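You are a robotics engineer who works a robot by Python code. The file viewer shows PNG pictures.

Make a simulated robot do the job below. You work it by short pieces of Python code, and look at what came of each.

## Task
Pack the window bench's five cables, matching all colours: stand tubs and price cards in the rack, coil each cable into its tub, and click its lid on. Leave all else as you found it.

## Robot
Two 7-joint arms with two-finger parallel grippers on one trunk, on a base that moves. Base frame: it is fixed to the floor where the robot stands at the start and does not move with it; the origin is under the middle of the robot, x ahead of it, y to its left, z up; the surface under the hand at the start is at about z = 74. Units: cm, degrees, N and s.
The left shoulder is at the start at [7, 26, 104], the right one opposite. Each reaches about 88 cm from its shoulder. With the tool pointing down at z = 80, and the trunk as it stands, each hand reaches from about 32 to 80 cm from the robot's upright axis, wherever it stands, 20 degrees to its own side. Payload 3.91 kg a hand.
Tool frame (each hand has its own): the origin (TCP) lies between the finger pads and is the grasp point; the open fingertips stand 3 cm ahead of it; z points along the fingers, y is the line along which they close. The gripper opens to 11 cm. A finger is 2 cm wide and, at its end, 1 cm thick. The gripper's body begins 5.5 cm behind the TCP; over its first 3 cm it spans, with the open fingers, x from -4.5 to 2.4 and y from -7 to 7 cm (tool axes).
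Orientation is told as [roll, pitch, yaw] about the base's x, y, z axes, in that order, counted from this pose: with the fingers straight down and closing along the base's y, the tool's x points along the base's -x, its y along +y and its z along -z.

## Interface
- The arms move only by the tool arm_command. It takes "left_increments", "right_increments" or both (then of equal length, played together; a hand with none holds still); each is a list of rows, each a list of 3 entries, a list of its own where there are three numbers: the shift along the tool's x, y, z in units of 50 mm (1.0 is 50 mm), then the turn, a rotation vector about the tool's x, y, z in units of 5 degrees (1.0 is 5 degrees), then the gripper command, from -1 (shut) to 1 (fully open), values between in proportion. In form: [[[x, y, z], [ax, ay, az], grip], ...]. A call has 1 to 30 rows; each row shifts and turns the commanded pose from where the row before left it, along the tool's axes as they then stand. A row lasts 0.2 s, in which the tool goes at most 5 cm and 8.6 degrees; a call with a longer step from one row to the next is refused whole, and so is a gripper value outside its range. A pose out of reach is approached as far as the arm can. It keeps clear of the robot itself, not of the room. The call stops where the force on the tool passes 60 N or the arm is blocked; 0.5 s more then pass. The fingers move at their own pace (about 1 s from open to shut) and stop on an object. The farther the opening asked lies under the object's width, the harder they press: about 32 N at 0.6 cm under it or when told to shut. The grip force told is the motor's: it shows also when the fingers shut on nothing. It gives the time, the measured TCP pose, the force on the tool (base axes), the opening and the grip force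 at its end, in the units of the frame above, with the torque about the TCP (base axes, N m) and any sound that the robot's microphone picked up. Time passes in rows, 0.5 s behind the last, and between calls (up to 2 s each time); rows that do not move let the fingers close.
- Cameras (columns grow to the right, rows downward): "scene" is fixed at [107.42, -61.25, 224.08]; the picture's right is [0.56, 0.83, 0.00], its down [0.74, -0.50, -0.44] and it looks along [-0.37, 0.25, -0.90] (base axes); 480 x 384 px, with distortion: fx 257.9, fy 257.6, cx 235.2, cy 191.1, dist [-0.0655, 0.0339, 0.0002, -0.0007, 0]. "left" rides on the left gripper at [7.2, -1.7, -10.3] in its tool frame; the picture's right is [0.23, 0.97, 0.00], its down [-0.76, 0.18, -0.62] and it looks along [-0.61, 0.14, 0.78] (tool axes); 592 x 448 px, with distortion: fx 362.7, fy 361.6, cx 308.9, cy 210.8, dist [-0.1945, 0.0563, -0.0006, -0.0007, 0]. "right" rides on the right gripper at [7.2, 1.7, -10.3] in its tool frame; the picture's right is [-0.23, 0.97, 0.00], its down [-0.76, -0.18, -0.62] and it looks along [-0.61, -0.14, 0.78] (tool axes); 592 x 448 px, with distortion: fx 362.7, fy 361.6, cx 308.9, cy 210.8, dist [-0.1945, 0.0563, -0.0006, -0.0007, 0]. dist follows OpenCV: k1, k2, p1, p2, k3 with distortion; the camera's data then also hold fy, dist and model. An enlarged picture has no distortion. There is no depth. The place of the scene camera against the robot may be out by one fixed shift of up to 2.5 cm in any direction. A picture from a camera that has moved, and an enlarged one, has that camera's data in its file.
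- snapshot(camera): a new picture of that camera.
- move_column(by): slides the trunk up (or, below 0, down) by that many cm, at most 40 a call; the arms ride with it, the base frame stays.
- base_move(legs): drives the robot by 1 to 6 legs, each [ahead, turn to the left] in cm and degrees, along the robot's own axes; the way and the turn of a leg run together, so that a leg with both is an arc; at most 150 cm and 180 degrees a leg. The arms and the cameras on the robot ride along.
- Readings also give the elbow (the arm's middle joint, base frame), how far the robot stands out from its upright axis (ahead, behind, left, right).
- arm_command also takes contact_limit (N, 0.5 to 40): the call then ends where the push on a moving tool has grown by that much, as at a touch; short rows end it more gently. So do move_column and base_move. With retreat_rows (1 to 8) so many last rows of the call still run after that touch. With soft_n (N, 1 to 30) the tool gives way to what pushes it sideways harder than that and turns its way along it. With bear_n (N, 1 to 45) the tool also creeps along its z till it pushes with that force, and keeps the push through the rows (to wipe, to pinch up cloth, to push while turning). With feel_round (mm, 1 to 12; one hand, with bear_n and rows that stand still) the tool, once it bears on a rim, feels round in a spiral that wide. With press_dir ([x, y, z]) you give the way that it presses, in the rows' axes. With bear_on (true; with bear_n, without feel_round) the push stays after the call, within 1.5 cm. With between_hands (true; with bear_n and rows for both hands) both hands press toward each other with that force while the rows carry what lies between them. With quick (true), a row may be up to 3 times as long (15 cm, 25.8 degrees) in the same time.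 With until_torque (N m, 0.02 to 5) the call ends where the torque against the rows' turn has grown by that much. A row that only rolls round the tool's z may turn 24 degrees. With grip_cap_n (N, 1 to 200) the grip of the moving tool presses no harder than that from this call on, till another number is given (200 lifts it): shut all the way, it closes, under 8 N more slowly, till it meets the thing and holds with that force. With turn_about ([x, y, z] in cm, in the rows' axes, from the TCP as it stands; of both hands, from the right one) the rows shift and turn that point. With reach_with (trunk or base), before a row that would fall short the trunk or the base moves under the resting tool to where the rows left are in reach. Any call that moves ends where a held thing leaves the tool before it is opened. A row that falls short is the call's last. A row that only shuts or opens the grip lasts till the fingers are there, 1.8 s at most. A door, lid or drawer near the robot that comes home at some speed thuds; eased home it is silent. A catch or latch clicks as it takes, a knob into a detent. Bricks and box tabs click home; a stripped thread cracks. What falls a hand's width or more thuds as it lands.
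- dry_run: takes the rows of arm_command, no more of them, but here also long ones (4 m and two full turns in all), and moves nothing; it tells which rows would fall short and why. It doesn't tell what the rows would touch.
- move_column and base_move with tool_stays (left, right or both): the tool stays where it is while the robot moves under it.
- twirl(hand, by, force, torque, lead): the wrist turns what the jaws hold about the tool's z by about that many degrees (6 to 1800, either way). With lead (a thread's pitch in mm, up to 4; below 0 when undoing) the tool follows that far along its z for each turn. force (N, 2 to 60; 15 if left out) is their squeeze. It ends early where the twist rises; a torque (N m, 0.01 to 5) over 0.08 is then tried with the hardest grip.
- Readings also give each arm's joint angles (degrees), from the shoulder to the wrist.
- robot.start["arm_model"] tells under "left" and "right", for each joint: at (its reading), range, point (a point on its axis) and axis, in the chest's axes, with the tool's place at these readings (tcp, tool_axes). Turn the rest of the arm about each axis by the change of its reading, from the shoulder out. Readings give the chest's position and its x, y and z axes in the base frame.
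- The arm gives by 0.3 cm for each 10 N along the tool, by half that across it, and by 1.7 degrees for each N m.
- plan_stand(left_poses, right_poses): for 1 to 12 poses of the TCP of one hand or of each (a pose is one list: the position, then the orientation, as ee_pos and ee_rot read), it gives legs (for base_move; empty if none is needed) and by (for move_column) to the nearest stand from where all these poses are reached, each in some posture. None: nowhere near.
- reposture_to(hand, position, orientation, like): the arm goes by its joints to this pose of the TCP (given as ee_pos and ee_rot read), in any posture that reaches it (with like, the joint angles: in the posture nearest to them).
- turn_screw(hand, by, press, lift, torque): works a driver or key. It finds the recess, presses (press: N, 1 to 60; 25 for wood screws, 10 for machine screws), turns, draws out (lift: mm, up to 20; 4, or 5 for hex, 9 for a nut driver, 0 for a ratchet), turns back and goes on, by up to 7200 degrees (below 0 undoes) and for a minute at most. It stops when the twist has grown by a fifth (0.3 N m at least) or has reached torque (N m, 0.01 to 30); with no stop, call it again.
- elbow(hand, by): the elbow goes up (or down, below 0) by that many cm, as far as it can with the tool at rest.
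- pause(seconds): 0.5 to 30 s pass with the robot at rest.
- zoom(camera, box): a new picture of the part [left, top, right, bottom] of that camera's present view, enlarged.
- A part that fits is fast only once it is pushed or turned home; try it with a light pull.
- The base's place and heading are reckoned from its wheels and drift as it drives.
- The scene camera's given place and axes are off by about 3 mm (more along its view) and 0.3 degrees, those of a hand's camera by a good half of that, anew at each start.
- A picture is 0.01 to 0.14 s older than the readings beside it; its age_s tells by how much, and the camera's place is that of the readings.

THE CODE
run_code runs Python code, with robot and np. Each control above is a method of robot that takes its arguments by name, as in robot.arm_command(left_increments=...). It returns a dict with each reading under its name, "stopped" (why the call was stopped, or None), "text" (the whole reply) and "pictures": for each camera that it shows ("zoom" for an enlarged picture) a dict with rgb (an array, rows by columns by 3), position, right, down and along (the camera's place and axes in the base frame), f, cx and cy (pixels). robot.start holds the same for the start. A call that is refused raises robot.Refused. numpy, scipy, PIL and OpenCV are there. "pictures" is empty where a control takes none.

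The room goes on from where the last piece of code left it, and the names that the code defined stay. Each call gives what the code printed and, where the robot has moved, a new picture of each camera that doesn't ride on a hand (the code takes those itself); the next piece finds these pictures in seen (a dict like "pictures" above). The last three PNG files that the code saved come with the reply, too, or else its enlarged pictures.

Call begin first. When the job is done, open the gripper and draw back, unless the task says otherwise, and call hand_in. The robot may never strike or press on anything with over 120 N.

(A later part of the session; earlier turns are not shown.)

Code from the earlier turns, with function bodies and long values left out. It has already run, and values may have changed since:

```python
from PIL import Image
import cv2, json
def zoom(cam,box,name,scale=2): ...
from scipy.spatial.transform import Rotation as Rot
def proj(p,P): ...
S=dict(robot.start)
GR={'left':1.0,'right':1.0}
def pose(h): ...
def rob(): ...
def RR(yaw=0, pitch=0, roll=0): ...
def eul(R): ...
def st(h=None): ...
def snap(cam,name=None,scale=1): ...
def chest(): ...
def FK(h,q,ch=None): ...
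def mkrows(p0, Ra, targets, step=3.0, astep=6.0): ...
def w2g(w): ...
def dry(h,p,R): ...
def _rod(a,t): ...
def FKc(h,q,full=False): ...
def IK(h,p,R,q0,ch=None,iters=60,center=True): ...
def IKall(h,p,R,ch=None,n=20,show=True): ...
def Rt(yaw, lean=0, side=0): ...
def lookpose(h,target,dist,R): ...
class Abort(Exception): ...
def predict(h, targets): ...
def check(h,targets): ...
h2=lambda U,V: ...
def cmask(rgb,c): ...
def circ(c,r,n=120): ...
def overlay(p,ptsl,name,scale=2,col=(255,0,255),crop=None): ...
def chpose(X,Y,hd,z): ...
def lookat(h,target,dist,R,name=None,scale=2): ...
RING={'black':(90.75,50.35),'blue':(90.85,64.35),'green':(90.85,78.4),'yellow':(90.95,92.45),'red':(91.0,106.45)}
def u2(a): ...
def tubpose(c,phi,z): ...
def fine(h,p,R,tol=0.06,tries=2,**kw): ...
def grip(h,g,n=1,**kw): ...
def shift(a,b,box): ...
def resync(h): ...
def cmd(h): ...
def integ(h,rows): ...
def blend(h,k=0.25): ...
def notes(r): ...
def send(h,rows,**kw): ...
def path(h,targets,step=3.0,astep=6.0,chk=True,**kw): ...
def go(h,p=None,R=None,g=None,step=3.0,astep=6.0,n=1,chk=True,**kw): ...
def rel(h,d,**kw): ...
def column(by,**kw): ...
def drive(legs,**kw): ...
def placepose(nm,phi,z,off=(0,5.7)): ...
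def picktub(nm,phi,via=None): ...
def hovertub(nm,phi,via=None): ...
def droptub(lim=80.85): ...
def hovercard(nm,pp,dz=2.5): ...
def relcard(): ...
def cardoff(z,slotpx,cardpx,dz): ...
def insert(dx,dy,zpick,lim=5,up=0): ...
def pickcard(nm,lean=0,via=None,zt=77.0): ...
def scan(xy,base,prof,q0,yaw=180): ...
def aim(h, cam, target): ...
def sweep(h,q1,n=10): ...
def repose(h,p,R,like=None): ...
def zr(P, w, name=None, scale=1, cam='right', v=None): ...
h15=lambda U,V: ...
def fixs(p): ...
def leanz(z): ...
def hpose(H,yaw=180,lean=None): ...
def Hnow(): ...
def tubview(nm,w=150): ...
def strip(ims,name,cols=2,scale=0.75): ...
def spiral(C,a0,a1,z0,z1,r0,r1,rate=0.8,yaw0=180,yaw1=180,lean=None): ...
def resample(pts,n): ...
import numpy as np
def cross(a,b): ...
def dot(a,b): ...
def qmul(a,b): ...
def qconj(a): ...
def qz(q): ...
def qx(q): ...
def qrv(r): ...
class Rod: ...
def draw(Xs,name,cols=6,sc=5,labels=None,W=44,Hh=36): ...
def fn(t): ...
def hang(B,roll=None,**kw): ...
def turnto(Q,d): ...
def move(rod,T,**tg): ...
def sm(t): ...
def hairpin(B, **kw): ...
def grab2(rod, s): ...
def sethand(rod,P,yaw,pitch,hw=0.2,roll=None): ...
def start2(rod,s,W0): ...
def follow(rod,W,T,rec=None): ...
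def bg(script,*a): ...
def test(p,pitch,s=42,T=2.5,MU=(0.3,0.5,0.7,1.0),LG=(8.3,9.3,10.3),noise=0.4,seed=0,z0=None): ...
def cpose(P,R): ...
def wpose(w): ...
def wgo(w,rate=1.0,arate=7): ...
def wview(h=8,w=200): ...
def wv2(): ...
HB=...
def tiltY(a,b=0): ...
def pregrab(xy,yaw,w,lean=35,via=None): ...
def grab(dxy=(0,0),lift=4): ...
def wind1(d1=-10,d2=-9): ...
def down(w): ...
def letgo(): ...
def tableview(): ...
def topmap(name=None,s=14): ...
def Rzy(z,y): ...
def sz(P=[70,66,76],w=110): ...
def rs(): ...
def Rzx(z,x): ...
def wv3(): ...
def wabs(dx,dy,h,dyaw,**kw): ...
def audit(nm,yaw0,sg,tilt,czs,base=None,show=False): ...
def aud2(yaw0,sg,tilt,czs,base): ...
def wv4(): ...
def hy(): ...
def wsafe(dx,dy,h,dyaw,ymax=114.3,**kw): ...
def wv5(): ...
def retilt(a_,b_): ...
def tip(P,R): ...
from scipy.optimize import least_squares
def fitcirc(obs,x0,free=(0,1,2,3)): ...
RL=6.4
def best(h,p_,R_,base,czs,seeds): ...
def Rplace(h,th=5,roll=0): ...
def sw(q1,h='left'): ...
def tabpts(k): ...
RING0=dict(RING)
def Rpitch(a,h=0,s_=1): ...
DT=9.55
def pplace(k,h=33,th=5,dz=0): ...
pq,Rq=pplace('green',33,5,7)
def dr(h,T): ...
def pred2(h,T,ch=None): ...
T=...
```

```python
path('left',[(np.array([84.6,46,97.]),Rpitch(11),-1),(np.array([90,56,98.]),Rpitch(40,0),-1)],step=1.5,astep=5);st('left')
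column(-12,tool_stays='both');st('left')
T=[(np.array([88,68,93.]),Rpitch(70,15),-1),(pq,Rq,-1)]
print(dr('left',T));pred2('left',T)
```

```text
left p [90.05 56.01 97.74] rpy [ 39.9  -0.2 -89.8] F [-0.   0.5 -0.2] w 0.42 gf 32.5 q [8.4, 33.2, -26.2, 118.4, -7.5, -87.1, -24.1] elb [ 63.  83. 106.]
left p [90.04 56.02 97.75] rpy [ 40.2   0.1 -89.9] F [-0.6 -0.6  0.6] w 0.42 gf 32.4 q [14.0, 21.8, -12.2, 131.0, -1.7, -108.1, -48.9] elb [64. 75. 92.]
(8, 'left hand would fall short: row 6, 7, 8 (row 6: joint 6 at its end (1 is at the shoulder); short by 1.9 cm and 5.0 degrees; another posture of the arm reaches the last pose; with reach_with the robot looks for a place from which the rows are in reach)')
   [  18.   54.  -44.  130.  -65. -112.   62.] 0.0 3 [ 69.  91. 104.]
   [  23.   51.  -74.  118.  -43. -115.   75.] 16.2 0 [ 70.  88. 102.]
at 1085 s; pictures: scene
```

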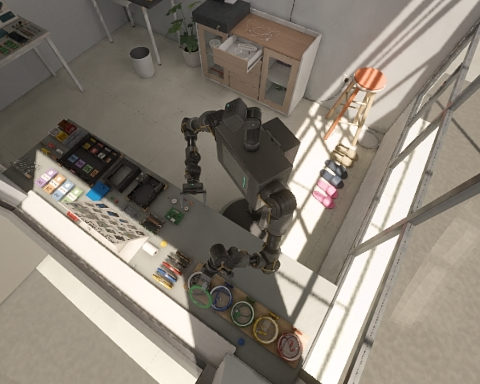

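```python
LIDP=np.array([[RL*np.cos(a_),y_,DT+RL*np.sin(a_)] for a_ in np.linspace(0,2*np.pi,12,endpoint=False) for y_ in(-.7,.7)])
def sw2(q1,h='left',q0_=None,ch=None):
    q0_=np.array(S[h+'_joint angles']) if q0_ is None else q0_
    for t in np.linspace(0,1,9):
        P_,R_,pts=FK(h,q0_+(np.array(q1)-q0_)*t,ch);H=P_+HB@R_.T;L=P_+LIDP@R_.T
        print('  tcp',np.round(P_),'lid c',np.round(L.mean(0)),'lid zmin %.1f Xmax %.0f hand zmin %.1f'%(L[:,2].min(),L[:,0].max(),H[:,2].min()),'elb',np.round(pts[3]))
pq,Rq=pplace('green',33,8,12)
sol=IK('left',pq,Rq,np.array([-16,-3,-3,104,60,0,-90.]));print(np.round(sol[0]),sol[1:]);sw2(sol[0])
```

```text
[ -13.   -6.   -3.  128.   63.  -14. -116.] (np.float64(2.3566036520288945e-14), np.float64(15.633757432031928))
  tcp [90. 56. 98.] lid c [96. 56. 91.] lid zmin 85.2 Xmax 101 hand zmin 98.0 elb [64. 76. 92.]
  tcp [91. 54. 97.] lid c [97. 52. 91.] lid zmin 85.6 Xmax 102 hand zmin 96.6 elb [62. 74. 91.]
  tcp [91. 52. 97.] lid c [98. 50. 92.] lid zmin 87.0 Xmax 104 hand zmin 95.5 elb [59. 73. 90.]
  tcp [92. 53. 98.] lid c [100.  50.  93.] lid zmin 88.7 Xmax 105 hand zmin 94.5 elb [56. 72. 89.]
  tcp [92. 55. 98.] lid c [101.  53.  94.] lid zmin 90.2 Xmax 107 hand zmin 93.6 elb [53. 71. 88.]
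  tcp [92. 58. 97.] lid c [101.  57.  94.] lid zmin 91.1 Xmax 107 hand zmin 92.3 elb [50. 70. 88.]
  tcp [90. 63. 96.] lid c [100.  64.  94.] lid zmin 91.3 Xmax 106 hand zmin 90.9 elb [47. 69. 88.]
  tcp [88. 68. 95.] lid c [97. 71. 93.] lid zmin 91.0 Xmax 103 hand zmin 89.4 elb [44. 68. 88.]
  tcp [83. 73. 94.] lid c [91. 78. 92.] lid zmin 90.6 Xmax 98 hand zmin 88.0 elb [41. 67. 88.]
at 1085 s; pictures: none, as the robot has not moved
```

```python
repose('left',pq,Rq,like=sol[0])
go('left',*pplace('green',33,5,4),step=1,astep=3,n=3);st('left')
vs=fixs(zr([90,78,82],50,'a.png',2,cam='scene'));snap('left','b.png',1.3);snap('right','c.png',1);
```

```text
Traceback (most recent call last):
  File "code196", line 1, in <module>
    repose('left',pq,Rq,like=sol[0])
    ~~~~~~^^^^^^^^^^^^^^^^^^^^^^^^^^
  File "code50", line 8, in repose
    r=upd(robot.reposture_to(hand=h,position=[float(x) for x in RB@np.array(p,float)],orientation=[float(x) for x in eul(RB@R)],**kw));notes(r);resync(h);st(h);return r
          ~~~~~~~~~~~~~~~~~~^^^^^^^^^^^^^^^^^^^^^^^^^^^^^^^^^^^^^^^^^^^^^^^^^^^^^^^^^^^^^^^^^^^^^^^^^^^^^^^^^^^^^^^^^^^^^^^^^^^^^^^^^
Refused: it found no way there; nothing moved
at 1085 s; pictures: scene
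```

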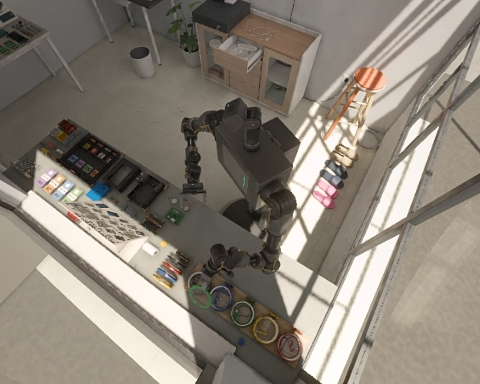

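```python
def IKq2(h,p_,R_,q_,q2,ch):
    c_,C_=ch;pc=C_.T@(p_-c_);Rc=C_.T@R_;q_=np.array(q_,float);q_[1]=q2;idx=[0,2,3,4,5,6]
    for it in range(40):
        P_,Rt_,pts,axs=FKc(h,q_,True);e=np.r_[(pc-P_)/30,cv2.Rodrigues(Rc@Rt_.T)[0].ravel()]
        J=np.vstack([np.cross(axs,P_-pts).T/30,axs.T])[:,idx];dq=np.linalg.solve(J.T@J+1e-4*np.eye(6),J.T@e);m=np.abs(dq).max()
        q_[idx]+=np.degrees(dq*min(1,.3/m))
    return q_,np.linalg.norm(e)
for k in('green','yellow'):
  for cz in(126,136):
    ch=chpose(*rob(),cz);qq=np.array([-16,-3,-3,104,60,0,-90.])
    for q2 in(-5,0,5,10,15,20):
        qq,e=IKq2('left',*pplace(k,33,5,0),qq,q2,ch);el=FK('left',qq,ch)[2][3]
        print(k,cz,np.round(qq),round(e,3),np.round(ch[1].T@(el-ch[0])))
```

```text
code197:6: RuntimeWarning: divide by zero encountered in scalar divide
  q_[idx]+=np.degrees(dq*min(1,.3/m))
green 126 [-15.  -5.  -1.  99.  58.   2. -88.] 0.0 [  0.  23. -37.]
green 126 [-14.   0.  -8.  98.  66.  -1. -85.] 0.0 [  1.  26. -37.]
green 126 [-13.   5. -16.  96.  74.  -4. -83.] 0.0 [  1.  28. -37.]
green 126 [-11.  10. -24.  95.  82.  -8. -80.] 0.0 [  3.  31. -37.]
green 126 [ -8.  15. -33.  93.  90. -13. -78.] 0.0 [  4.  34. -37.]
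green 126 [ -4.  20. -44.  91. 100. -19. -77.] 0.0 [  7.  37. -36.]
green 136 [ -8.  -5.   1.  70.  59.  14. -69.] 0.0 [  5.  23. -38.]
green 136 [ -7.   0. -10.  67.  69.   7. -63.] 0.0 [  5.  26. -38.]
green 136 [ -5.   5. -22.  64.  77.  -1. -57.] 0.0 [  6.  28. -38.]
green 136 [ -2.  10. -36.  60.  86. -12. -52.] 0.0 [  8.  31. -38.]
green 136 [  3.  15. -55.  54.  96. -28. -46.] 0.0 [ 11.  33. -37.]
green 136 [ 14.  20. -89.  45. 110. -57. -40.] 0.088 [ 16.  36. -36.]
yellow 126 [-18.  -5.  27. 101.  30.  -0. -83.] 0.0 [ -2.  24. -37.]
yellow 126 [-20.   0.  20. 100.  38.  -2. -79.] 0.0 [ -3.  27. -36.]
yellow 126 [-22.   5.  13.  99.  46.  -4. -76.] 0.0 [ -4.  30. -36.]
yellow 126 [-23.  10.   6.  98.  53.  -7. -72.] 0.0 [ -4.  33. -36.]
yellow 126 [-23.  15.  -1.  97.  61.  -9. -69.] 0.0 [ -4.  36. -35.]
yellow 126 [-22.  20.  -9.  96.  68. -13. -67.] 0.0 [ -4.  39. -34.]
yellow 136 [-11.  -5.  32.  76.  26.  18. -77.] 0.0 [  2.  24. -38.]
yellow 136 [-13.   0.  21.  74.  38.  15. -69.] 0.0 [  1.  27. -37.]
yellow 136 [-14.   5.  11.  72.  48.  11. -62.] 0.0 [  1.  30. -37.]
yellow 136 [-15.  10.   1.  70.  57.   6. -56.] 0.0 [  1.  33. -37.]
yellow 136 [-14.  15. -10.  67.  65.  -1. -49.] 0.0 [  1.  35. -36.]
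yellow 136 [-12.  20. -22.  64.  73.  -9. -43.] 0.0 [  2.  38. -36.]
at 1085 s; pictures: none, as the robot has not moved
```

```python
ch=chest();pq,Rq=pplace('green',28,12,10)
qg,e=IKq2('left',pq,Rq,[-13,5,-16,120,74,-10,-100],5,ch);print(np.round(qg),e);sw2(qg)
qm=(np.array(S['left_joint angles'])+qg)/2;pm,Rm,_=FK('left',qm)
for p_,R_,q_ in[(pm,Rm,qm),(pq,Rq,qg)]:
    try: repose('left',p_,R_,like=q_)
    except robot.Refused as e: print('refused',e);break
```

```text
[ -16.    5.  -11.  131.   72.  -23. -113.] 5.801557143511545e-16
  tcp [90. 56. 98.] lid c [96. 56. 91.] lid zmin 85.2 Xmax 101 hand zmin 98.0 elb [64. 76. 92.]
  tcp [90. 54. 97.] lid c [97. 53. 90.] lid zmin 85.1 Xmax 102 hand zmin 96.4 elb [62. 75. 91.]
  tcp [90. 53. 97.] lid c [97. 51. 91.] lid zmin 85.8 Xmax 103 hand zmin 95.0 elb [59. 75. 90.]
  tcp [91. 54. 97.] lid c [98. 51. 91.] lid zmin 86.8 Xmax 104 hand zmin 93.9 elb [56. 75. 89.]
  tcp [91. 56. 96.] lid c [99. 54. 92.] lid zmin 87.9 Xmax 105 hand zmin 92.7 elb [54. 75. 89.]
  tcp [91. 59. 96.] lid c [99. 58. 92.] lid zmin 88.6 Xmax 106 hand zmin 91.4 elb [51. 74. 88.]
  tcp [89. 63. 95.] lid c [98. 64. 92.] lid zmin 88.9 Xmax 105 hand zmin 90.1 elb [48. 74. 88.]
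  tcp [87. 68. 94.] lid c [96. 71. 91.] lid zmin 88.8 Xmax 102 hand zmin 88.7 elb [45. 74. 88.]
  tcp [83. 73. 93.] lid c [91. 78. 91.] lid zmin 88.6 Xmax 98 hand zmin 87.6 elb [43. 74. 89.]
refused it found no way there; nothing moved
at 1085 s; pictures: scene
```

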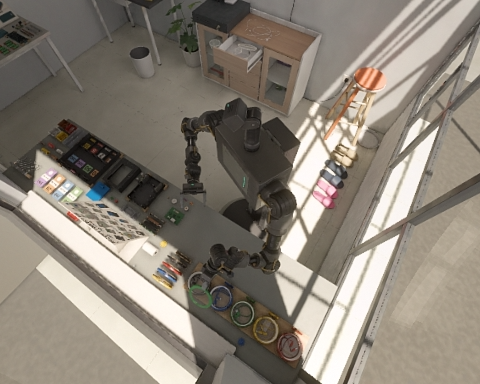

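```python
column(10);st('left')
ch=chest();pq,Rq=pplace('green',28,14,13)
qg,e=IKq2('left',pq,Rq,[-13,5,-16,110,74,-10,-100],5,ch);print(np.round(qg),e);sw2(qg)
try: repose('left',pq,Rq,like=qg)
except robot.Refused as e: print('refused',e)
```

```text
left p [ 89.98  56.2  107.83] rpy [ 40.2   0.1 -89.9] F [ 0.2 -0.5  0.2] w 0.42 gf 32.7 q [13.7, 21.8, -12.1, 131.0, -1.8, -107.8, -48.8] elb [ 64.  76. 102.]
[-18.   5.  -9. 119.  66. -20. -99.] 4.1023203976182696e-16
  tcp [ 90.  56. 108.] lid c [ 96.  56. 100.] lid zmin 95.1 Xmax 101 hand zmin 107.9 elb [ 64.  76. 102.]
  tcp [ 90.  54. 106.] lid c [97. 53. 99.] lid zmin 93.8 Xmax 101 hand zmin 105.5 elb [ 61.  75. 101.]
  tcp [ 91.  54. 104.] lid c [98. 52. 98.] lid zmin 93.1 Xmax 103 hand zmin 103.2 elb [ 59.  75. 100.]
  tcp [ 91.  55. 103.] lid c [99. 52. 97.] lid zmin 92.6 Xmax 104 hand zmin 101.0 elb [56. 75. 99.]
  tcp [ 91.  57. 102.] lid c [99. 55. 97.] lid zmin 92.2 Xmax 105 hand zmin 98.8 elb [53. 75. 99.]
  tcp [ 91.  60. 100.] lid c [99. 59. 96.] lid zmin 91.8 Xmax 105 hand zmin 96.6 elb [50. 75. 98.]
  tcp [90. 64. 99.] lid c [98. 65. 95.] lid zmin 91.4 Xmax 104 hand zmin 94.5 elb [47. 75. 98.]
  tcp [87. 69. 97.] lid c [96. 71. 94.] lid zmin 91.2 Xmax 102 hand zmin 92.7 elb [44. 75. 99.]
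  tcp [83. 74. 96.] lid c [91. 78. 94.] lid zmin 91.6 Xmax 98 hand zmin 91.4 elb [41. 74. 99.]
refused it found no way there; nothing moved
at 1087 s; pictures: scene
```

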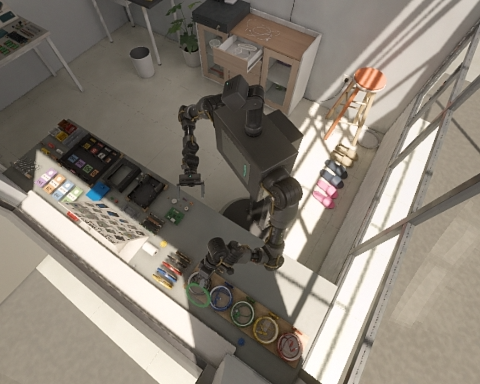

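```python
def jpath(q1,n=8,h='left',t1=1):
    q0_=np.array(S[h+'_joint angles']);return [(*FK(h,q0_+(np.array(q1)-q0_)*t)[:2],GR[h]) for t in np.linspace(0,t1,n+1)[1:]]
T=jpath(qg);print(dr('left',T));pred2('left',T)
```

```text
(13, 'every row is in reach')
   [  9.  18.  -9. 130.   3. -97. -55.] 0.0 14 [ 61.  74. 101.]
   [  5.  14.  -6. 128.   6. -86. -58.] 0.0 16 [57. 74. 99.]
   [  3.  27. -18. 127.  15. -75. -46.] 0.0 17 [ 59.  81. 102.]
   [  4.  32. -34. 125.  50. -66. -62.] 0.0 19 [ 61.  83. 103.]
   [  0.  29. -33. 123.  62. -55. -73.] 0.0 21 [ 58.  82. 102.]
   [ -4.  26. -32. 121.  72. -45. -81.] 0.0 12 [ 54.  82. 101.]
   [ -9.  23. -30. 119.  80. -35. -89.] 0.0 4 [ 51.  81. 100.]
   [-15.  17. -25. 118.  84. -23. -96.] 0.0 0 [ 46.  80. 100.]
at 1087 s; pictures: scene
```

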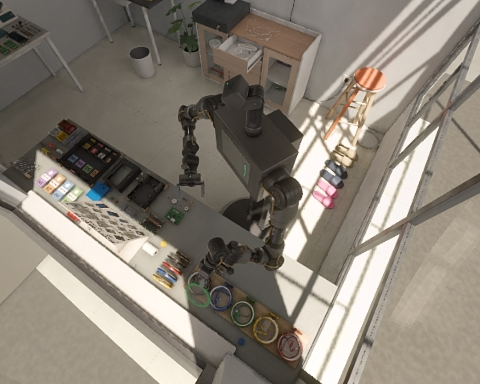

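```python
path('left',T[:4],step=1.5,astep=5,chk=False);st('left')
print(dr('left',T[4:]))
path('left',T[4:],step=1.5,astep=5,chk=False);st('left')
print(dr('left',[(*pplace('green',33,5,4),-1),(*pplace('green',33,5,0),-1)]))
vs=fixs(zr([90,78,86],60,'a.png',1.6,cam='scene'));snap('left','b.png',1.3);
```

```text
left p [ 91.51  56.62 101.62] rpy [ 56.4 -18.3 -90. ] F [ 0.3 -0.6  0.3] w 0.42 gf 31.7 q [6.1, 35.4, -37.9, 124.5, 51.6, -66.0, -59.1] elb [ 62.  84. 104.]
(8, 'every row is in reach')
left p [82.88 73.33 96.17] rpy [ 75.9   0.  -61.9] F [ 0.7 -0.2 -0.1] w 0.42 gf 31.9 q [-18.0, 6.4, -11.5, 118.8, 68.8, -20.1, -98.6] elb [42. 75. 99.]
(4, 'every row is in reach')
at 1093 s; pictures: scene, a.png, b.png
```

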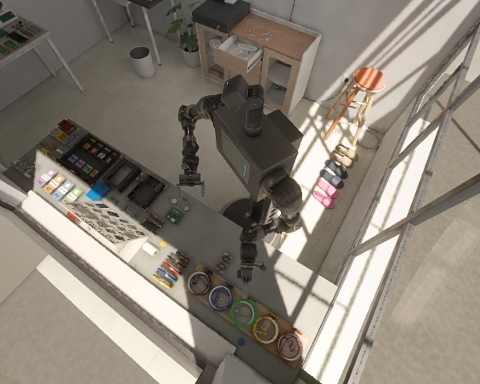

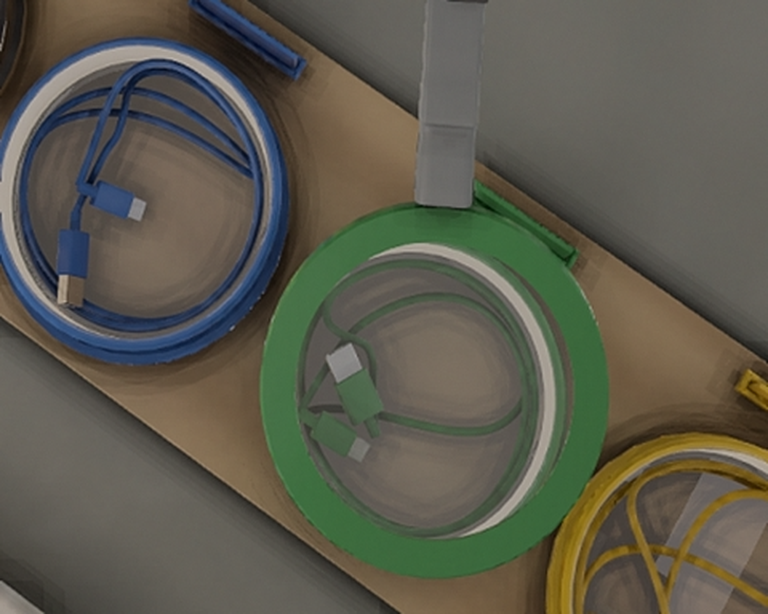

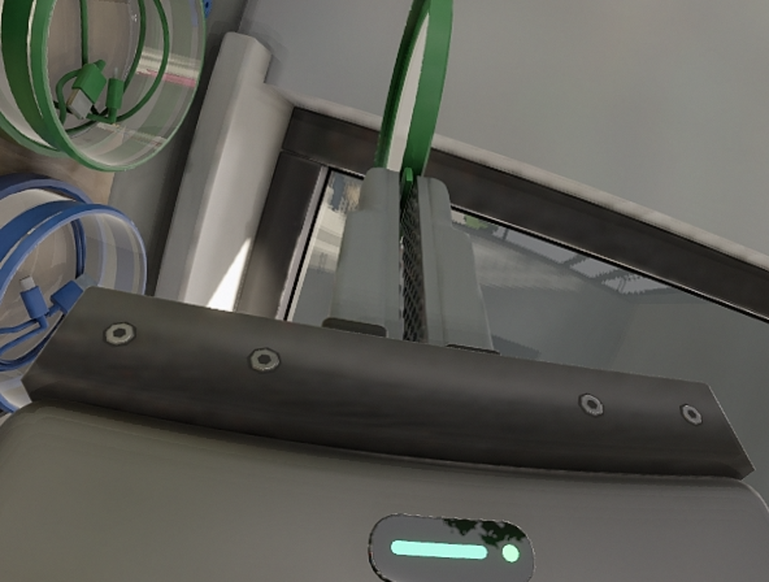

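```python
from scipy.ndimage import map_coordinates,gaussian_filter
def fitedge(v_,c0,r0,z,win=0.35,free_r=True,nrm=None,iters=3,name=None):
    im=gaussian_filter(v_['rgb'].astype(float),(0.7,0.7,0));c_=np.array(c0[:2],float);r_=r0;A=np.radians(np.arange(0,360,3))
    for it in range(iters):
        w=win if it==0 else 0.2;rs=np.arange(-w,w+1e-6,0.01);pts=[]
        for a_ in A:
            xy=c_+(r_+rs)[:,None]*[np.cos(a_),np.sin(a_)];zz=z-((xy-c_)@nrm[:2])/nrm[2] if nrm is not None else np.full(len(rs),z)
            uv=proj(v_,np.c_[xy,zz]);pr=np.stack([map_coordinates(im[...,i],[uv[:,1],uv[:,0]],order=1,mode='nearest') for i in range(3)],1)
            g=np.linalg.norm(pr[8:]-pr[:-8],axis=1);j=g.argmax()
            if g[j]>10 and 0<j<len(g)-1: pts.append(xy[j+4])
        pts=np.array(pts)
        s_=least_squares(lambda x_:np.linalg.norm(pts-x_[:2],axis=1)-(x_[2] if free_r else r0),[*c_,r_],loss='cauchy',f_scale=0.03)
        c_,r_=s_.x[:2],(s_.x[2] if free_r else r0)
    inl=np.abs(s_.fun)<0.05
    ov=overlay(v_,[np.c_[pts[inl],z-((pts[inl]-c_)@nrm[:2])/nrm[2] if nrm is not None else np.full(inl.sum(),z)]],None,scale=1.3)
    return c_,r_,int(inl.sum()),np.array(ov)
SR={};ims=[]
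def srim(k):
    v_=fixs(zr([*RING0[k],79.3],36,cam='scene'));b_=None
    for dx in(-.3,0,.3):
        for dy in(-.3,0,.3):
            o=fitedge(v_,np.array(RING0[k])+[dx,dy],5.65,79.3,win=0.3,iters=2)
            if abs(o[1]-5.65)<0.2 and (b_ is None or o[2]>b_[2]): b_=o
    SR[k]=b_[0];print(k,np.round(b_[0],2),round(b_[1],2),b_[2],'old',RING0[k]);return b_[3]
for k in('black','blue','yellow','red'): ims.append(srim(k))
rel('left',[4,13,0],step=1.5);ims.append(srim('green'));strip(ims,'a.png',3,0.8)
```

```text
black [91.37 50.55] 5.65 46 old (90.75, 50.35)
blue [90.81 64.84] 5.61 61 old (90.85, 64.35)
yellow [90.62 92.2 ] 5.58 47 old (90.95, 92.45)
red [ 90.44 106.39] 5.59 29 old (91.0, 106.45)
green [90.4 78.8] 5.52 54 old (90.85, 78.4)
at 1095 s; pictures: scene, a.png
```

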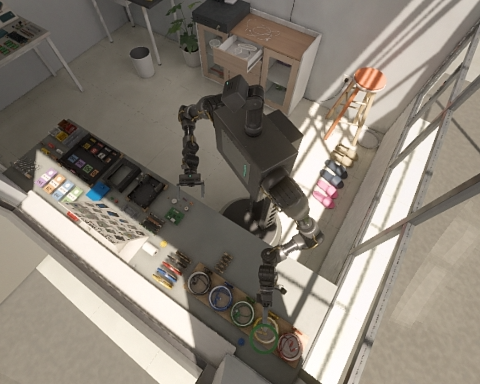

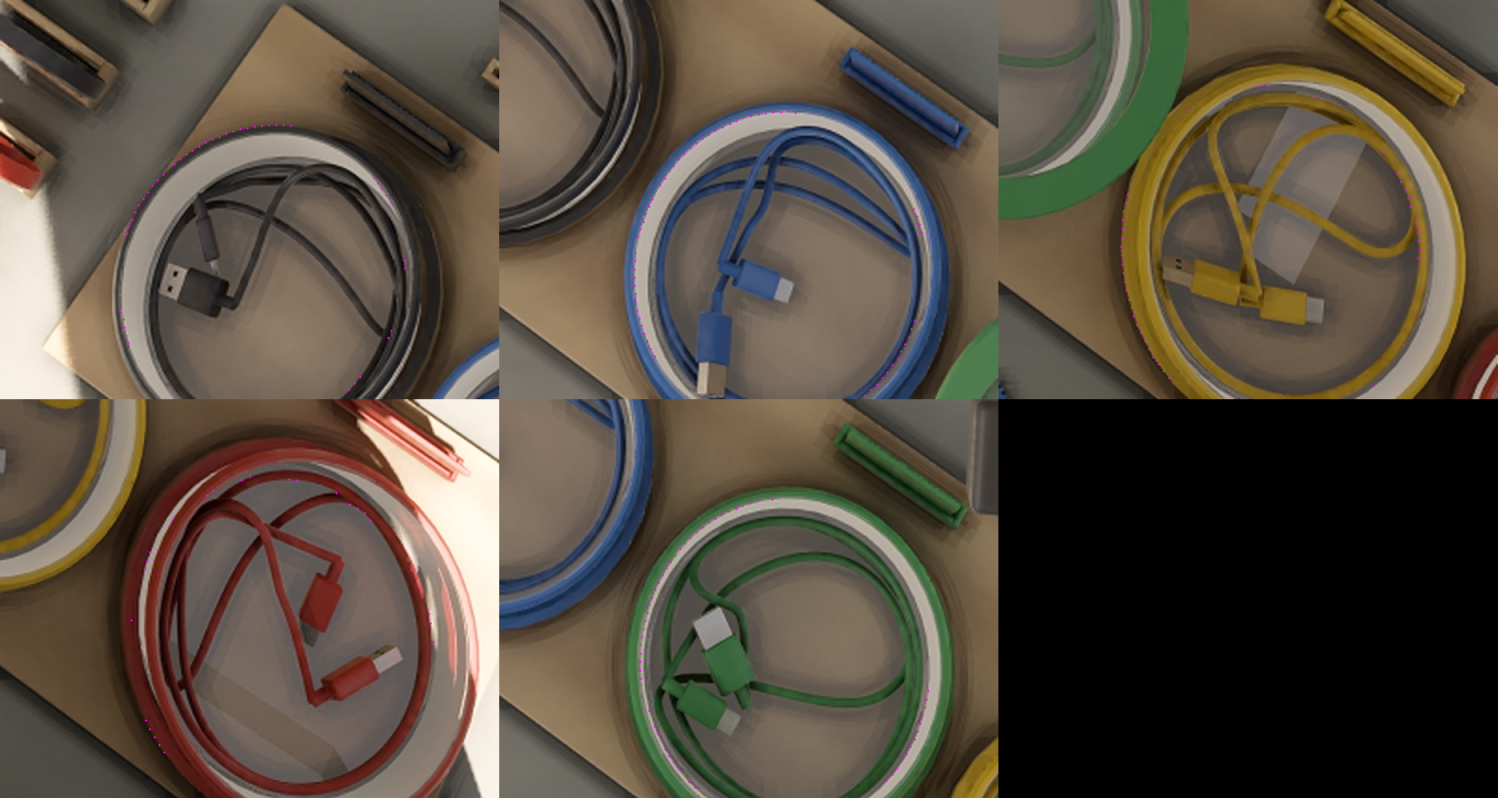

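```python
def sview(P,w=44):
    return fixs(zr(P,w,cam='scene',v=fixs(snap('scene'))))
def colr(im,k):
    im=im.astype(float);r_,g_,b_=im[...,0],im[...,1],im[...,2];s_=r_+g_+b_+30
    if k=='black': return np.clip((110-im.max(-1))/60,0,1)
    x_={'green':(g_-np.maximum(r_,b_))/s_*7,'blue':(b_-r_)/s_*5,'red':((r_-g_)/s_-0.08)*7,'yellow':((np.minimum(r_,g_)-b_)/s_-0.1)*7}[k]
    return np.clip(x_,0,1)
def ringfit(v_,k,c0,z,radii,span=1.2,nrm=(0,0,1),inward=False):
    m=gaussian_filter(colr(v_['rgb'],k),0.6);A=np.radians(np.arange(0,360,4));U=np.c_[np.cos(A),np.sin(A)];nrm=np.array(nrm,float)
    def ring(c_,r_):
        d_=r_*U;d3=np.c_[d_,-(d_@nrm[:2])/nrm[2]];d3*=r_/np.linalg.norm(d3,axis=1)[:,None];return np.r_[c_,z]+d3
    def val(c_,r_):
        uv=proj(v_,ring(c_,r_));return map_coordinates(m,[uv[:,1],uv[:,0]],order=1,mode='nearest')
    def sc(c_,r_): return np.mean(val(c_,r_+0.07)-val(c_,r_-0.07))
    g=np.arange(-span,span+.01,0.1);b_=max((sc(np.array(c0)+[dx,dy],r_),dx,dy,r_) for dx in g for dy in g for r_ in radii)
    from scipy.optimize import minimize
    x0=np.array([c0[0]+b_[1],c0[1]+b_[2],b_[3]])
    s_=minimize(lambda x_:-sc(x_[:2],x_[2]),x0,method='Nelder-Mead',options=dict(initial_simplex=np.vstack([x0,x0+np.eye(3)*0.05]),xatol=2e-3,fatol=1e-4))
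    return s_.x[:2],s_.x[2],-s_.fun,np.array(overlay(v_,[ring(s_.x[:2],s_.x[2])],None,scale=1.2))
rel('left',[4,0,0],step=1.5);ims=[]
def srim(k):
    o=ringfit(sview([*RING0[k],79.3]),k,RING0[k],79.3,(5.6,5.7,5.8));SR[k]=o[0];print(k,np.round(o[0],2),round(o[1],2),round(o[2],2),'old',RING0[k]);return o[3]
for k in('black','blue','green'): ims.append(srim(k))
rel('left',[-6,-13,0],step=1.5)
for k in('yellow','red'): ims.append(srim(k))
strip(ims,'a.png',3,0.9)
```

```text
black [91.56 50.99] 5.8 0.68 old (90.75, 50.35)
blue [90.79 64.97] 5.77 0.75 old (90.85, 64.35)
green [90.41 78.99] 5.78 0.69 old (90.85, 78.4)
yellow [89.9  93.12] 5.8 0.79 old (90.95, 92.45)
red [ 89.61 106.61] 5.92 0.3 old (91.0, 106.45)
at 1099 s; pictures: scene, a.png
```

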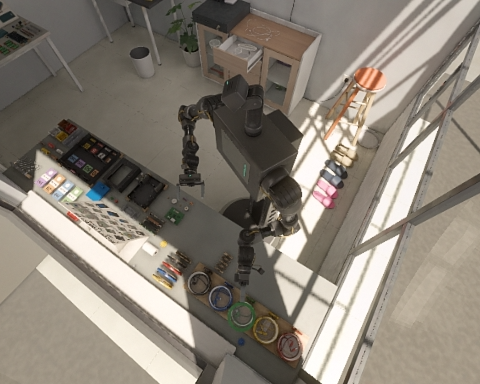

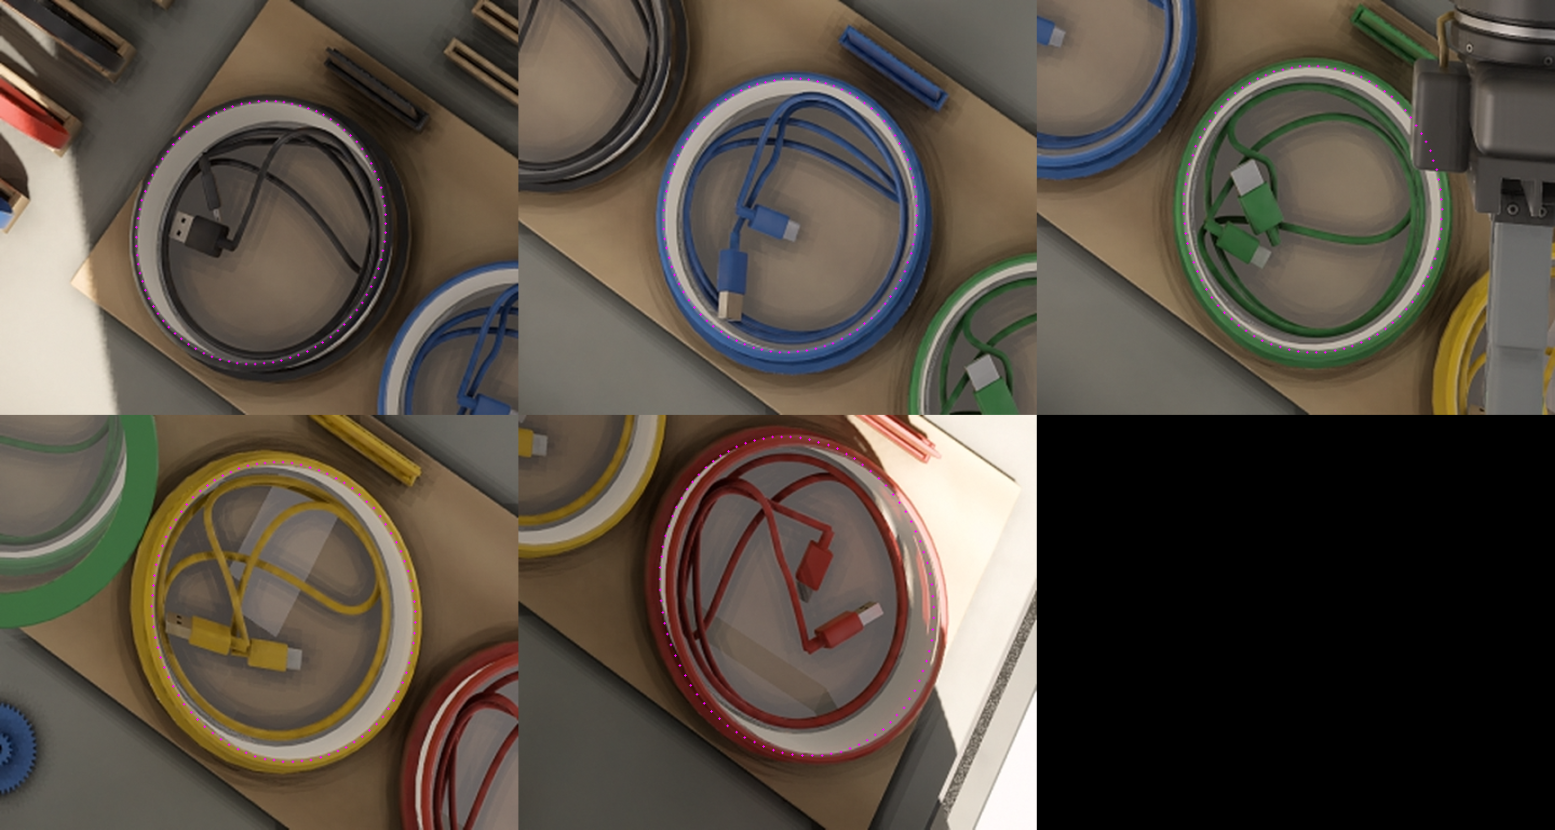

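```python
o=ringfit(sview([89.4,107.1,79.3]),'red',(89.4,107.1),79.3,(5.79,),span=0.4);SR['red']=o[0];print('red',o[:3])
po,Ro=aim('right',np.array([72,28,96.]),[86,76,80]);print(po,dr('right',[(po,Ro,1)]))
go('right',po,Ro,step=2);st('right')
go('left',*pplace('green',33,5,2.5),step=0.8,astep=2.5,n=3);st('left')
def lidfit(k,span=1.2):
    p_,R_=pose('left');n_=R_[:,1]*np.sign(R_[2,1]);c_=p_+DT*R_[:,2]+0.6*n_
    v_=sview([*SR[k],c_[2]]);o=ringfit(v_,k,SR[k],c_[2],(4.7,4.8,4.9,5.0),span=span,nrm=n_)
    print('lid',np.round(o[0],2),'r %.2f sc %.2f'%o[1:3],'z %.2f'%c_[2],'tub-lid',np.round(SR[k]-o[0],2));return SR[k]-o[0],o[3]
d_,im=lidfit('green');Image.fromarray(im).resize((864,691)).save('a.png')
zr([84,74,79],220,'b.png',1.6);snap('left','c.png',1.3);
```

```text
red (array([ 89.46287339, 107.07842454]), np.float64(5.756682026661604), np.float64(0.7098647040022403))
[72.44272937 38.92979814 89.58412101] (6, 'every row is in reach')
right p [72.25 39.05 89.82] rpy [178.1  85.4  77. ] F [ 0.5 -0.1 -0.1] w 10.97 gf 0.0 q [39.7, 8.1, -84.3, 53.6, -23.1, 55.0, -156.3] elb [ 48.   9. 107.]
left p [83.2  72.62 82.93] rpy [ 85.    0.1 -57.2] F [ 0.6 -0.3  0.7] w 0.42 gf 31.8 q [-10.3, 0.6, -9.7, 76.9, 67.7, 5.1, -69.0] elb [45. 69. 98.]
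lid [90.28 79.22] r 5.11 sc 0.75 z 82.70 tub-lid [ 0.12 -0.23]
at 1106 s; pictures: scene, a.png, b.png, c.png
```

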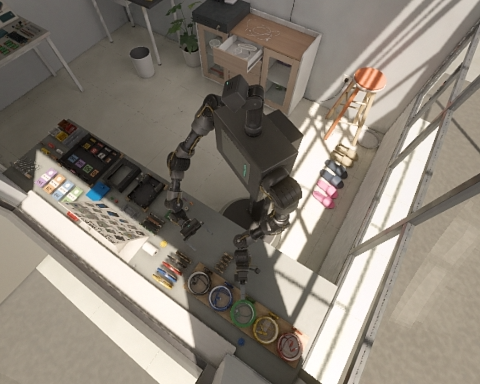

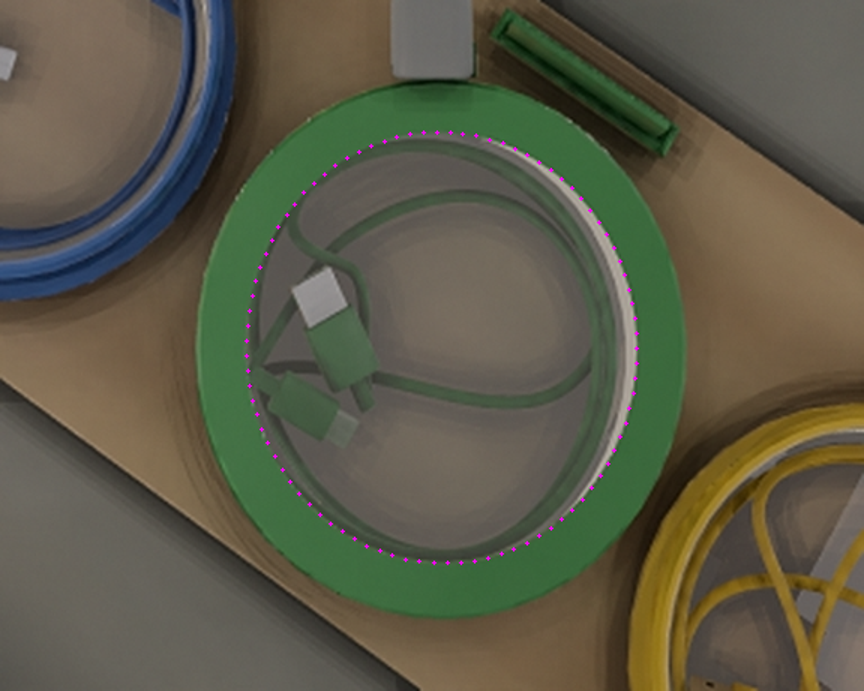

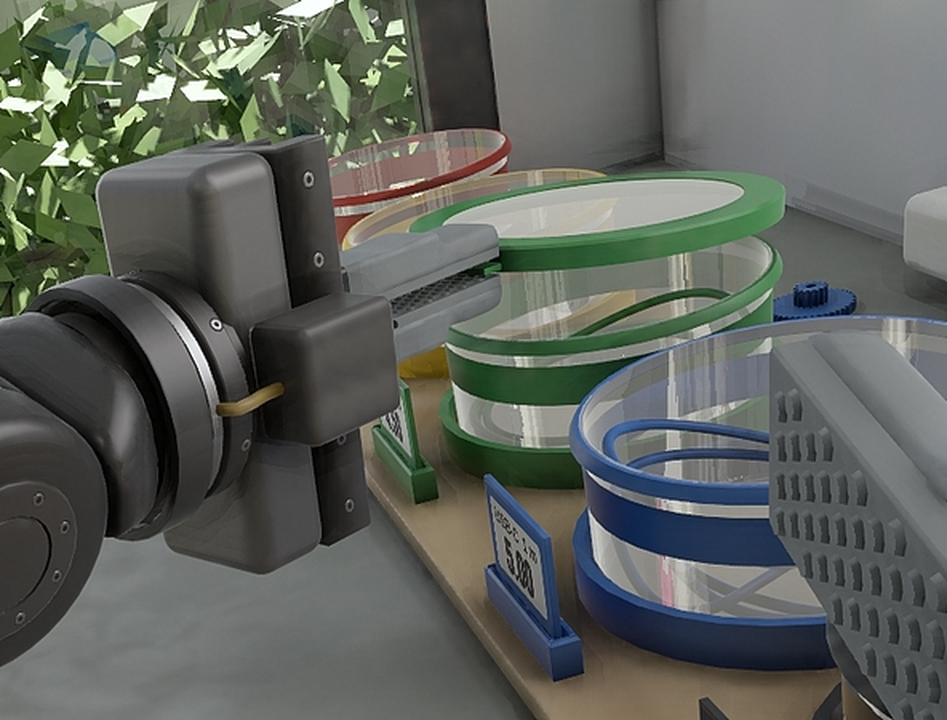

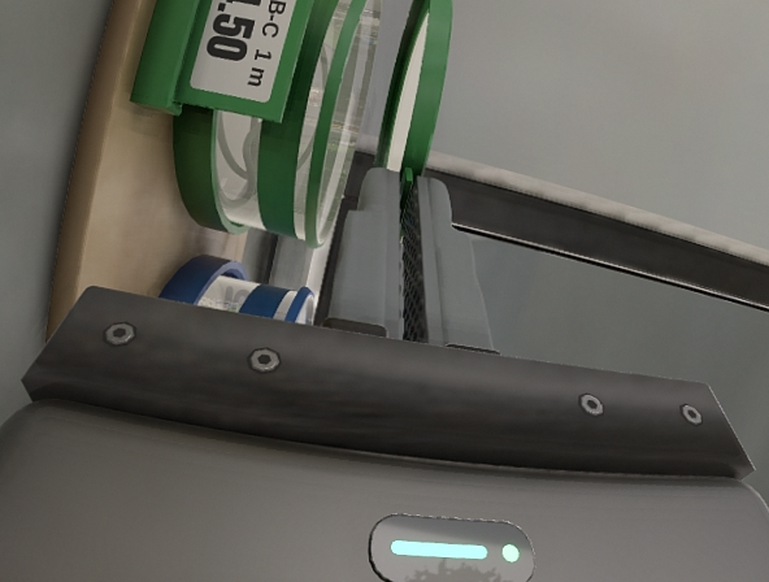

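```python
def lidc():
    p_,R_=cmd('left');return p_+DT*R_[:,2]
def lidgo(c_,h,th,**kw):
    R_=Rplace(h,th);return go('left',np.array(c_)-DT*R_[:,2],R_,**kw)
c_=lidc();c_[:2]+=d_;c_[2]=80.5
lidgo(c_,33.5,4,step=0.4,astep=1,n=4);st('left')
for i in range(3):
    d_,im=lidfit('green',0.5)
    if np.linalg.norm(d_)<0.06: break
    rel('left',[*d_,0],n=3)
Image.fromarray(im).resize((864,691)).save('a.png')
zr([86,75,78],190,'b.png',1.6);zoom('left',[130,0,400,204],'c.png',1.3);
```

```text
left p [83.28 72.31 81.12] rpy [ 85.7   0.1 -56.7] F [ 0.  -0.4  0.1] w 0.42 gf 31.9 q [-7.7, -1.0, -8.1, 69.1, 67.8, 8.9, -64.8] elb [46. 68. 98.]
lid [90.37 79.  ] r 5.12 sc 0.75 z 81.00 tub-lid [ 0.03 -0.01]
at 1107 s; pictures: scene, a.png, b.png, c.png
```

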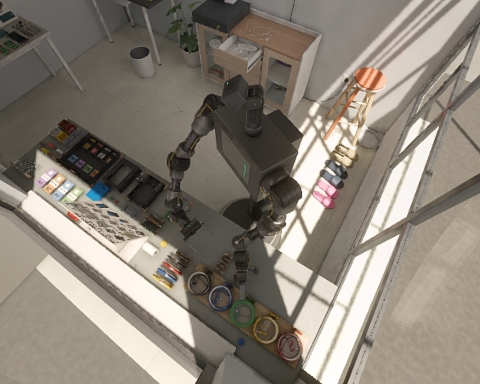

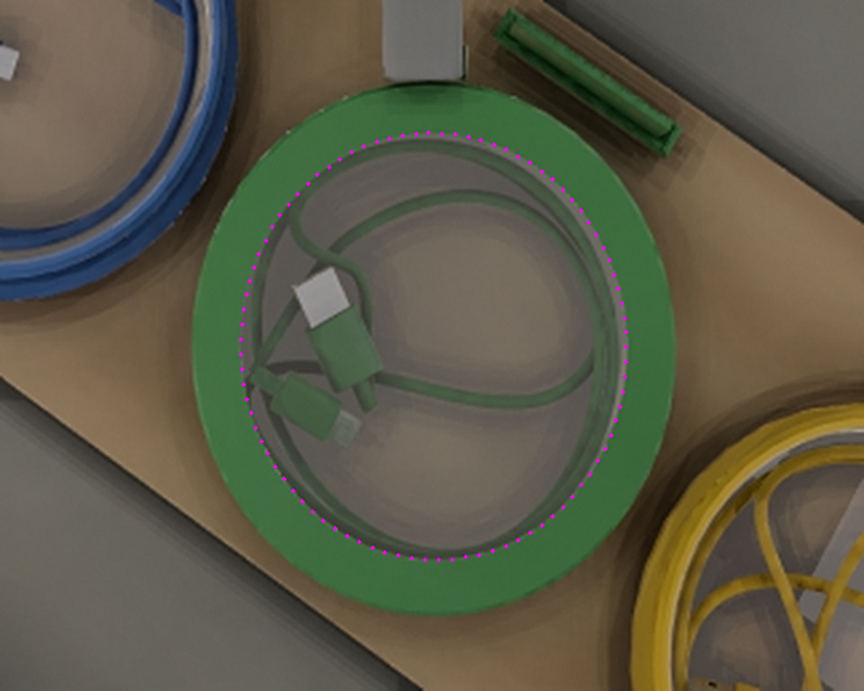

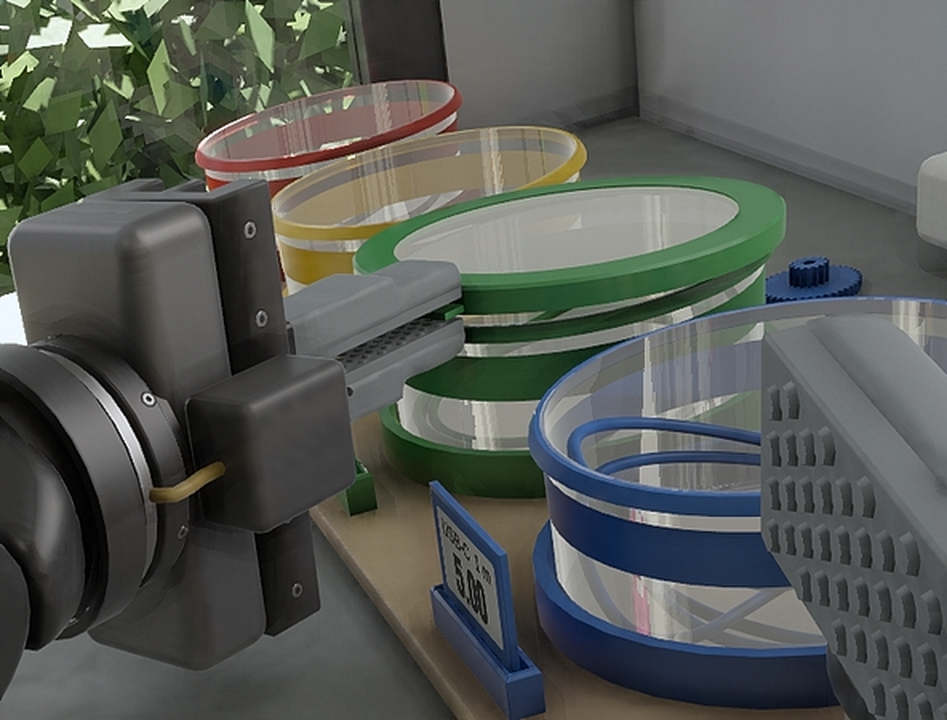

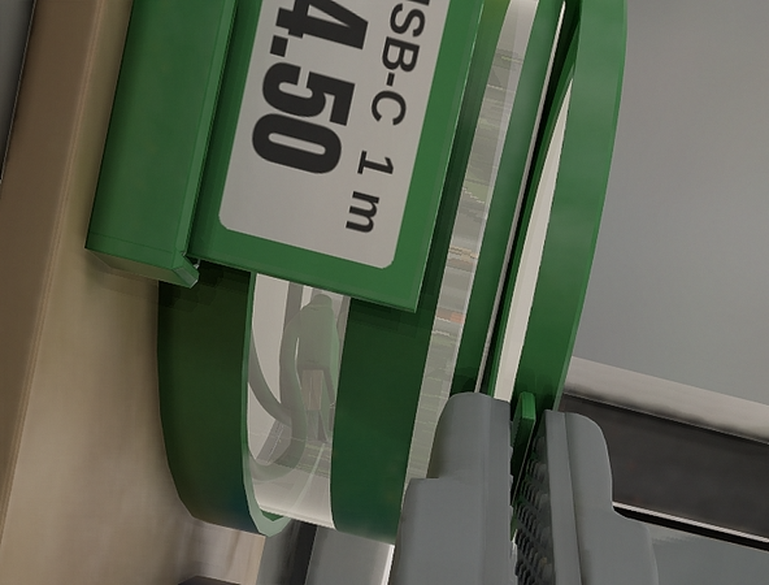

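```python
r=rel('left',[0,0,-1.5],step=0.1,contact_limit=2.0);st('left');p_,R_=pose('left');print('centre',p_+DT*R_[:,2],S.get('left_ft_torque'))
d_,im=lidfit('green',0.4);Image.fromarray(im).resize((720,576)).save('a.png')
zr([86,75,78],190,'b.png',1.6);zoom('left',[130,0,400,204],'c.png',1.3);
```

```text
>> heard: snap | stopped in row 14 (left hand): the force on the tool changed by as much as was asked; the commanded pose now lies on the row's line, as far along as the tool got
  STOPPED stopped in row 14 (left hand): the force on the tool changed by as much as was asked; the commanded pose now lies on the row's line, as far along as the tool got
left p [83.32 72.46 80.03] rpy [ 85.8   0.  -56.7] F [-0.1 -0.1  1.2] w 0.42 gf 31.3 q [-6.4, -1.6, -7.1, 64.9, 67.4, 10.7, -62.4] elb [46. 67. 98.]
centre [91.28066976 77.68497181 79.33057522] None
lid [90.42 79.  ] r 5.14 sc 0.72 z 79.93 tub-lid [-0.02 -0.02]
at 1110 s; pictures: scene, a.png, b.png, c.png
```

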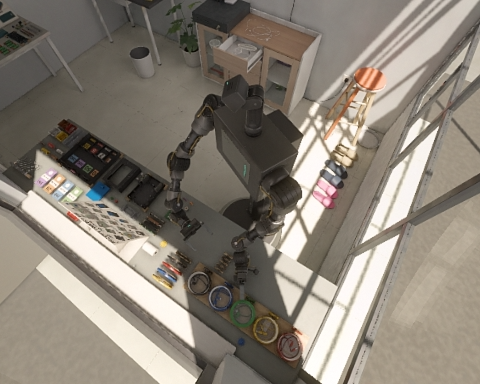

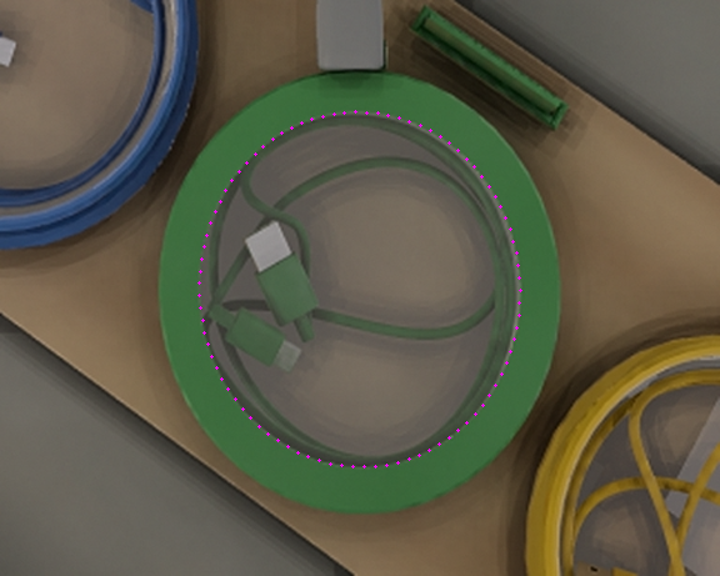

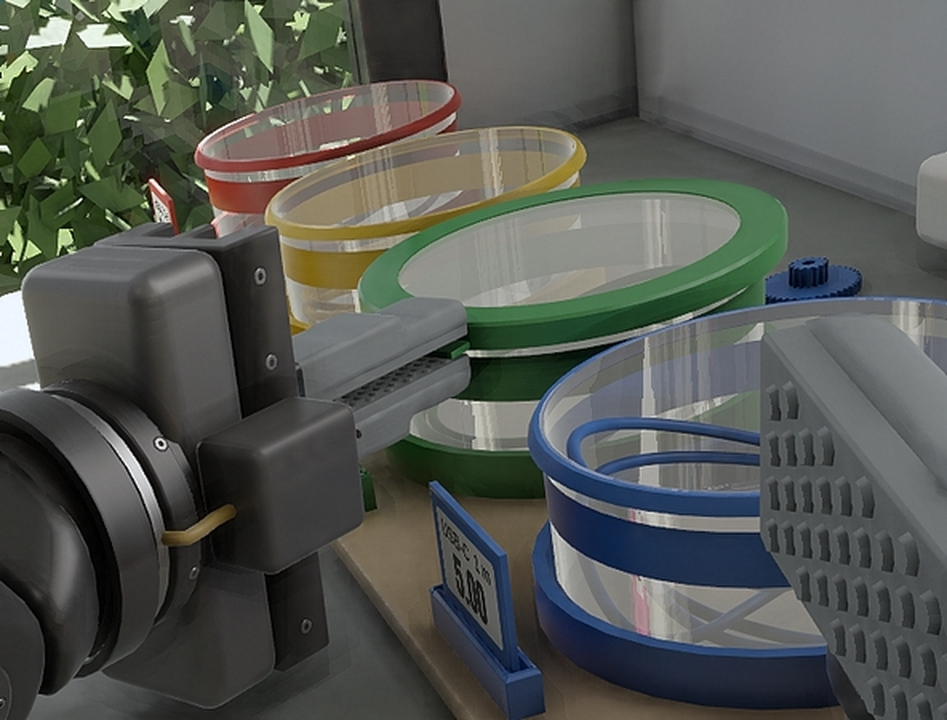

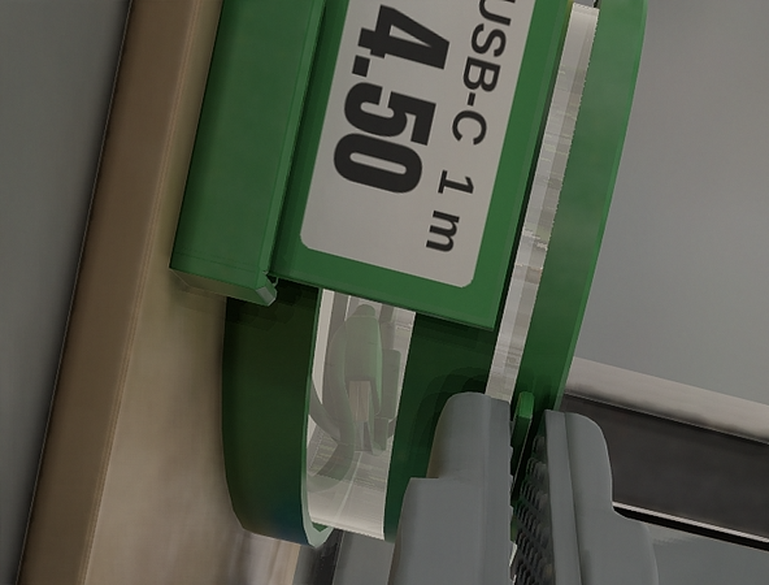

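```python
def lidrelease():
    grip('left',w2g(1.6),n=3);p_,R_=cmd('left');r=go('left',p_-2.5*R_[:,2],step=0.4,contact_limit=4);rel('left',[0,0,7],step=1.2)
lidrelease();st('left')
zr([91,78,78],120,'a.png',1.8);sv=sview([*SR['green'],79.8]);o=ringfit(sv,'green',SR['green'],79.7,(5.1,),span=.3);print(o[:3],SR['green']);Image.fromarray(o[3]).save('b.png')
```

```text
left p [80.94 70.98 87.22] rpy [ 85.6   0.1 -56.7] F [ 0.   0.1 -0.1] w 1.62 gf 0.0 q [-14.5, -2.4, -10.0, 90.0, 68.1, 5.3, -79.1] elb [41. 69. 98.]
(array([90.4176004 , 79.01182373]), np.float64(5.14409739564177), np.float64(0.7109659845068242)) [90.40741171 78.98702637]
at 1115 s; pictures: scene, a.png, b.png
```

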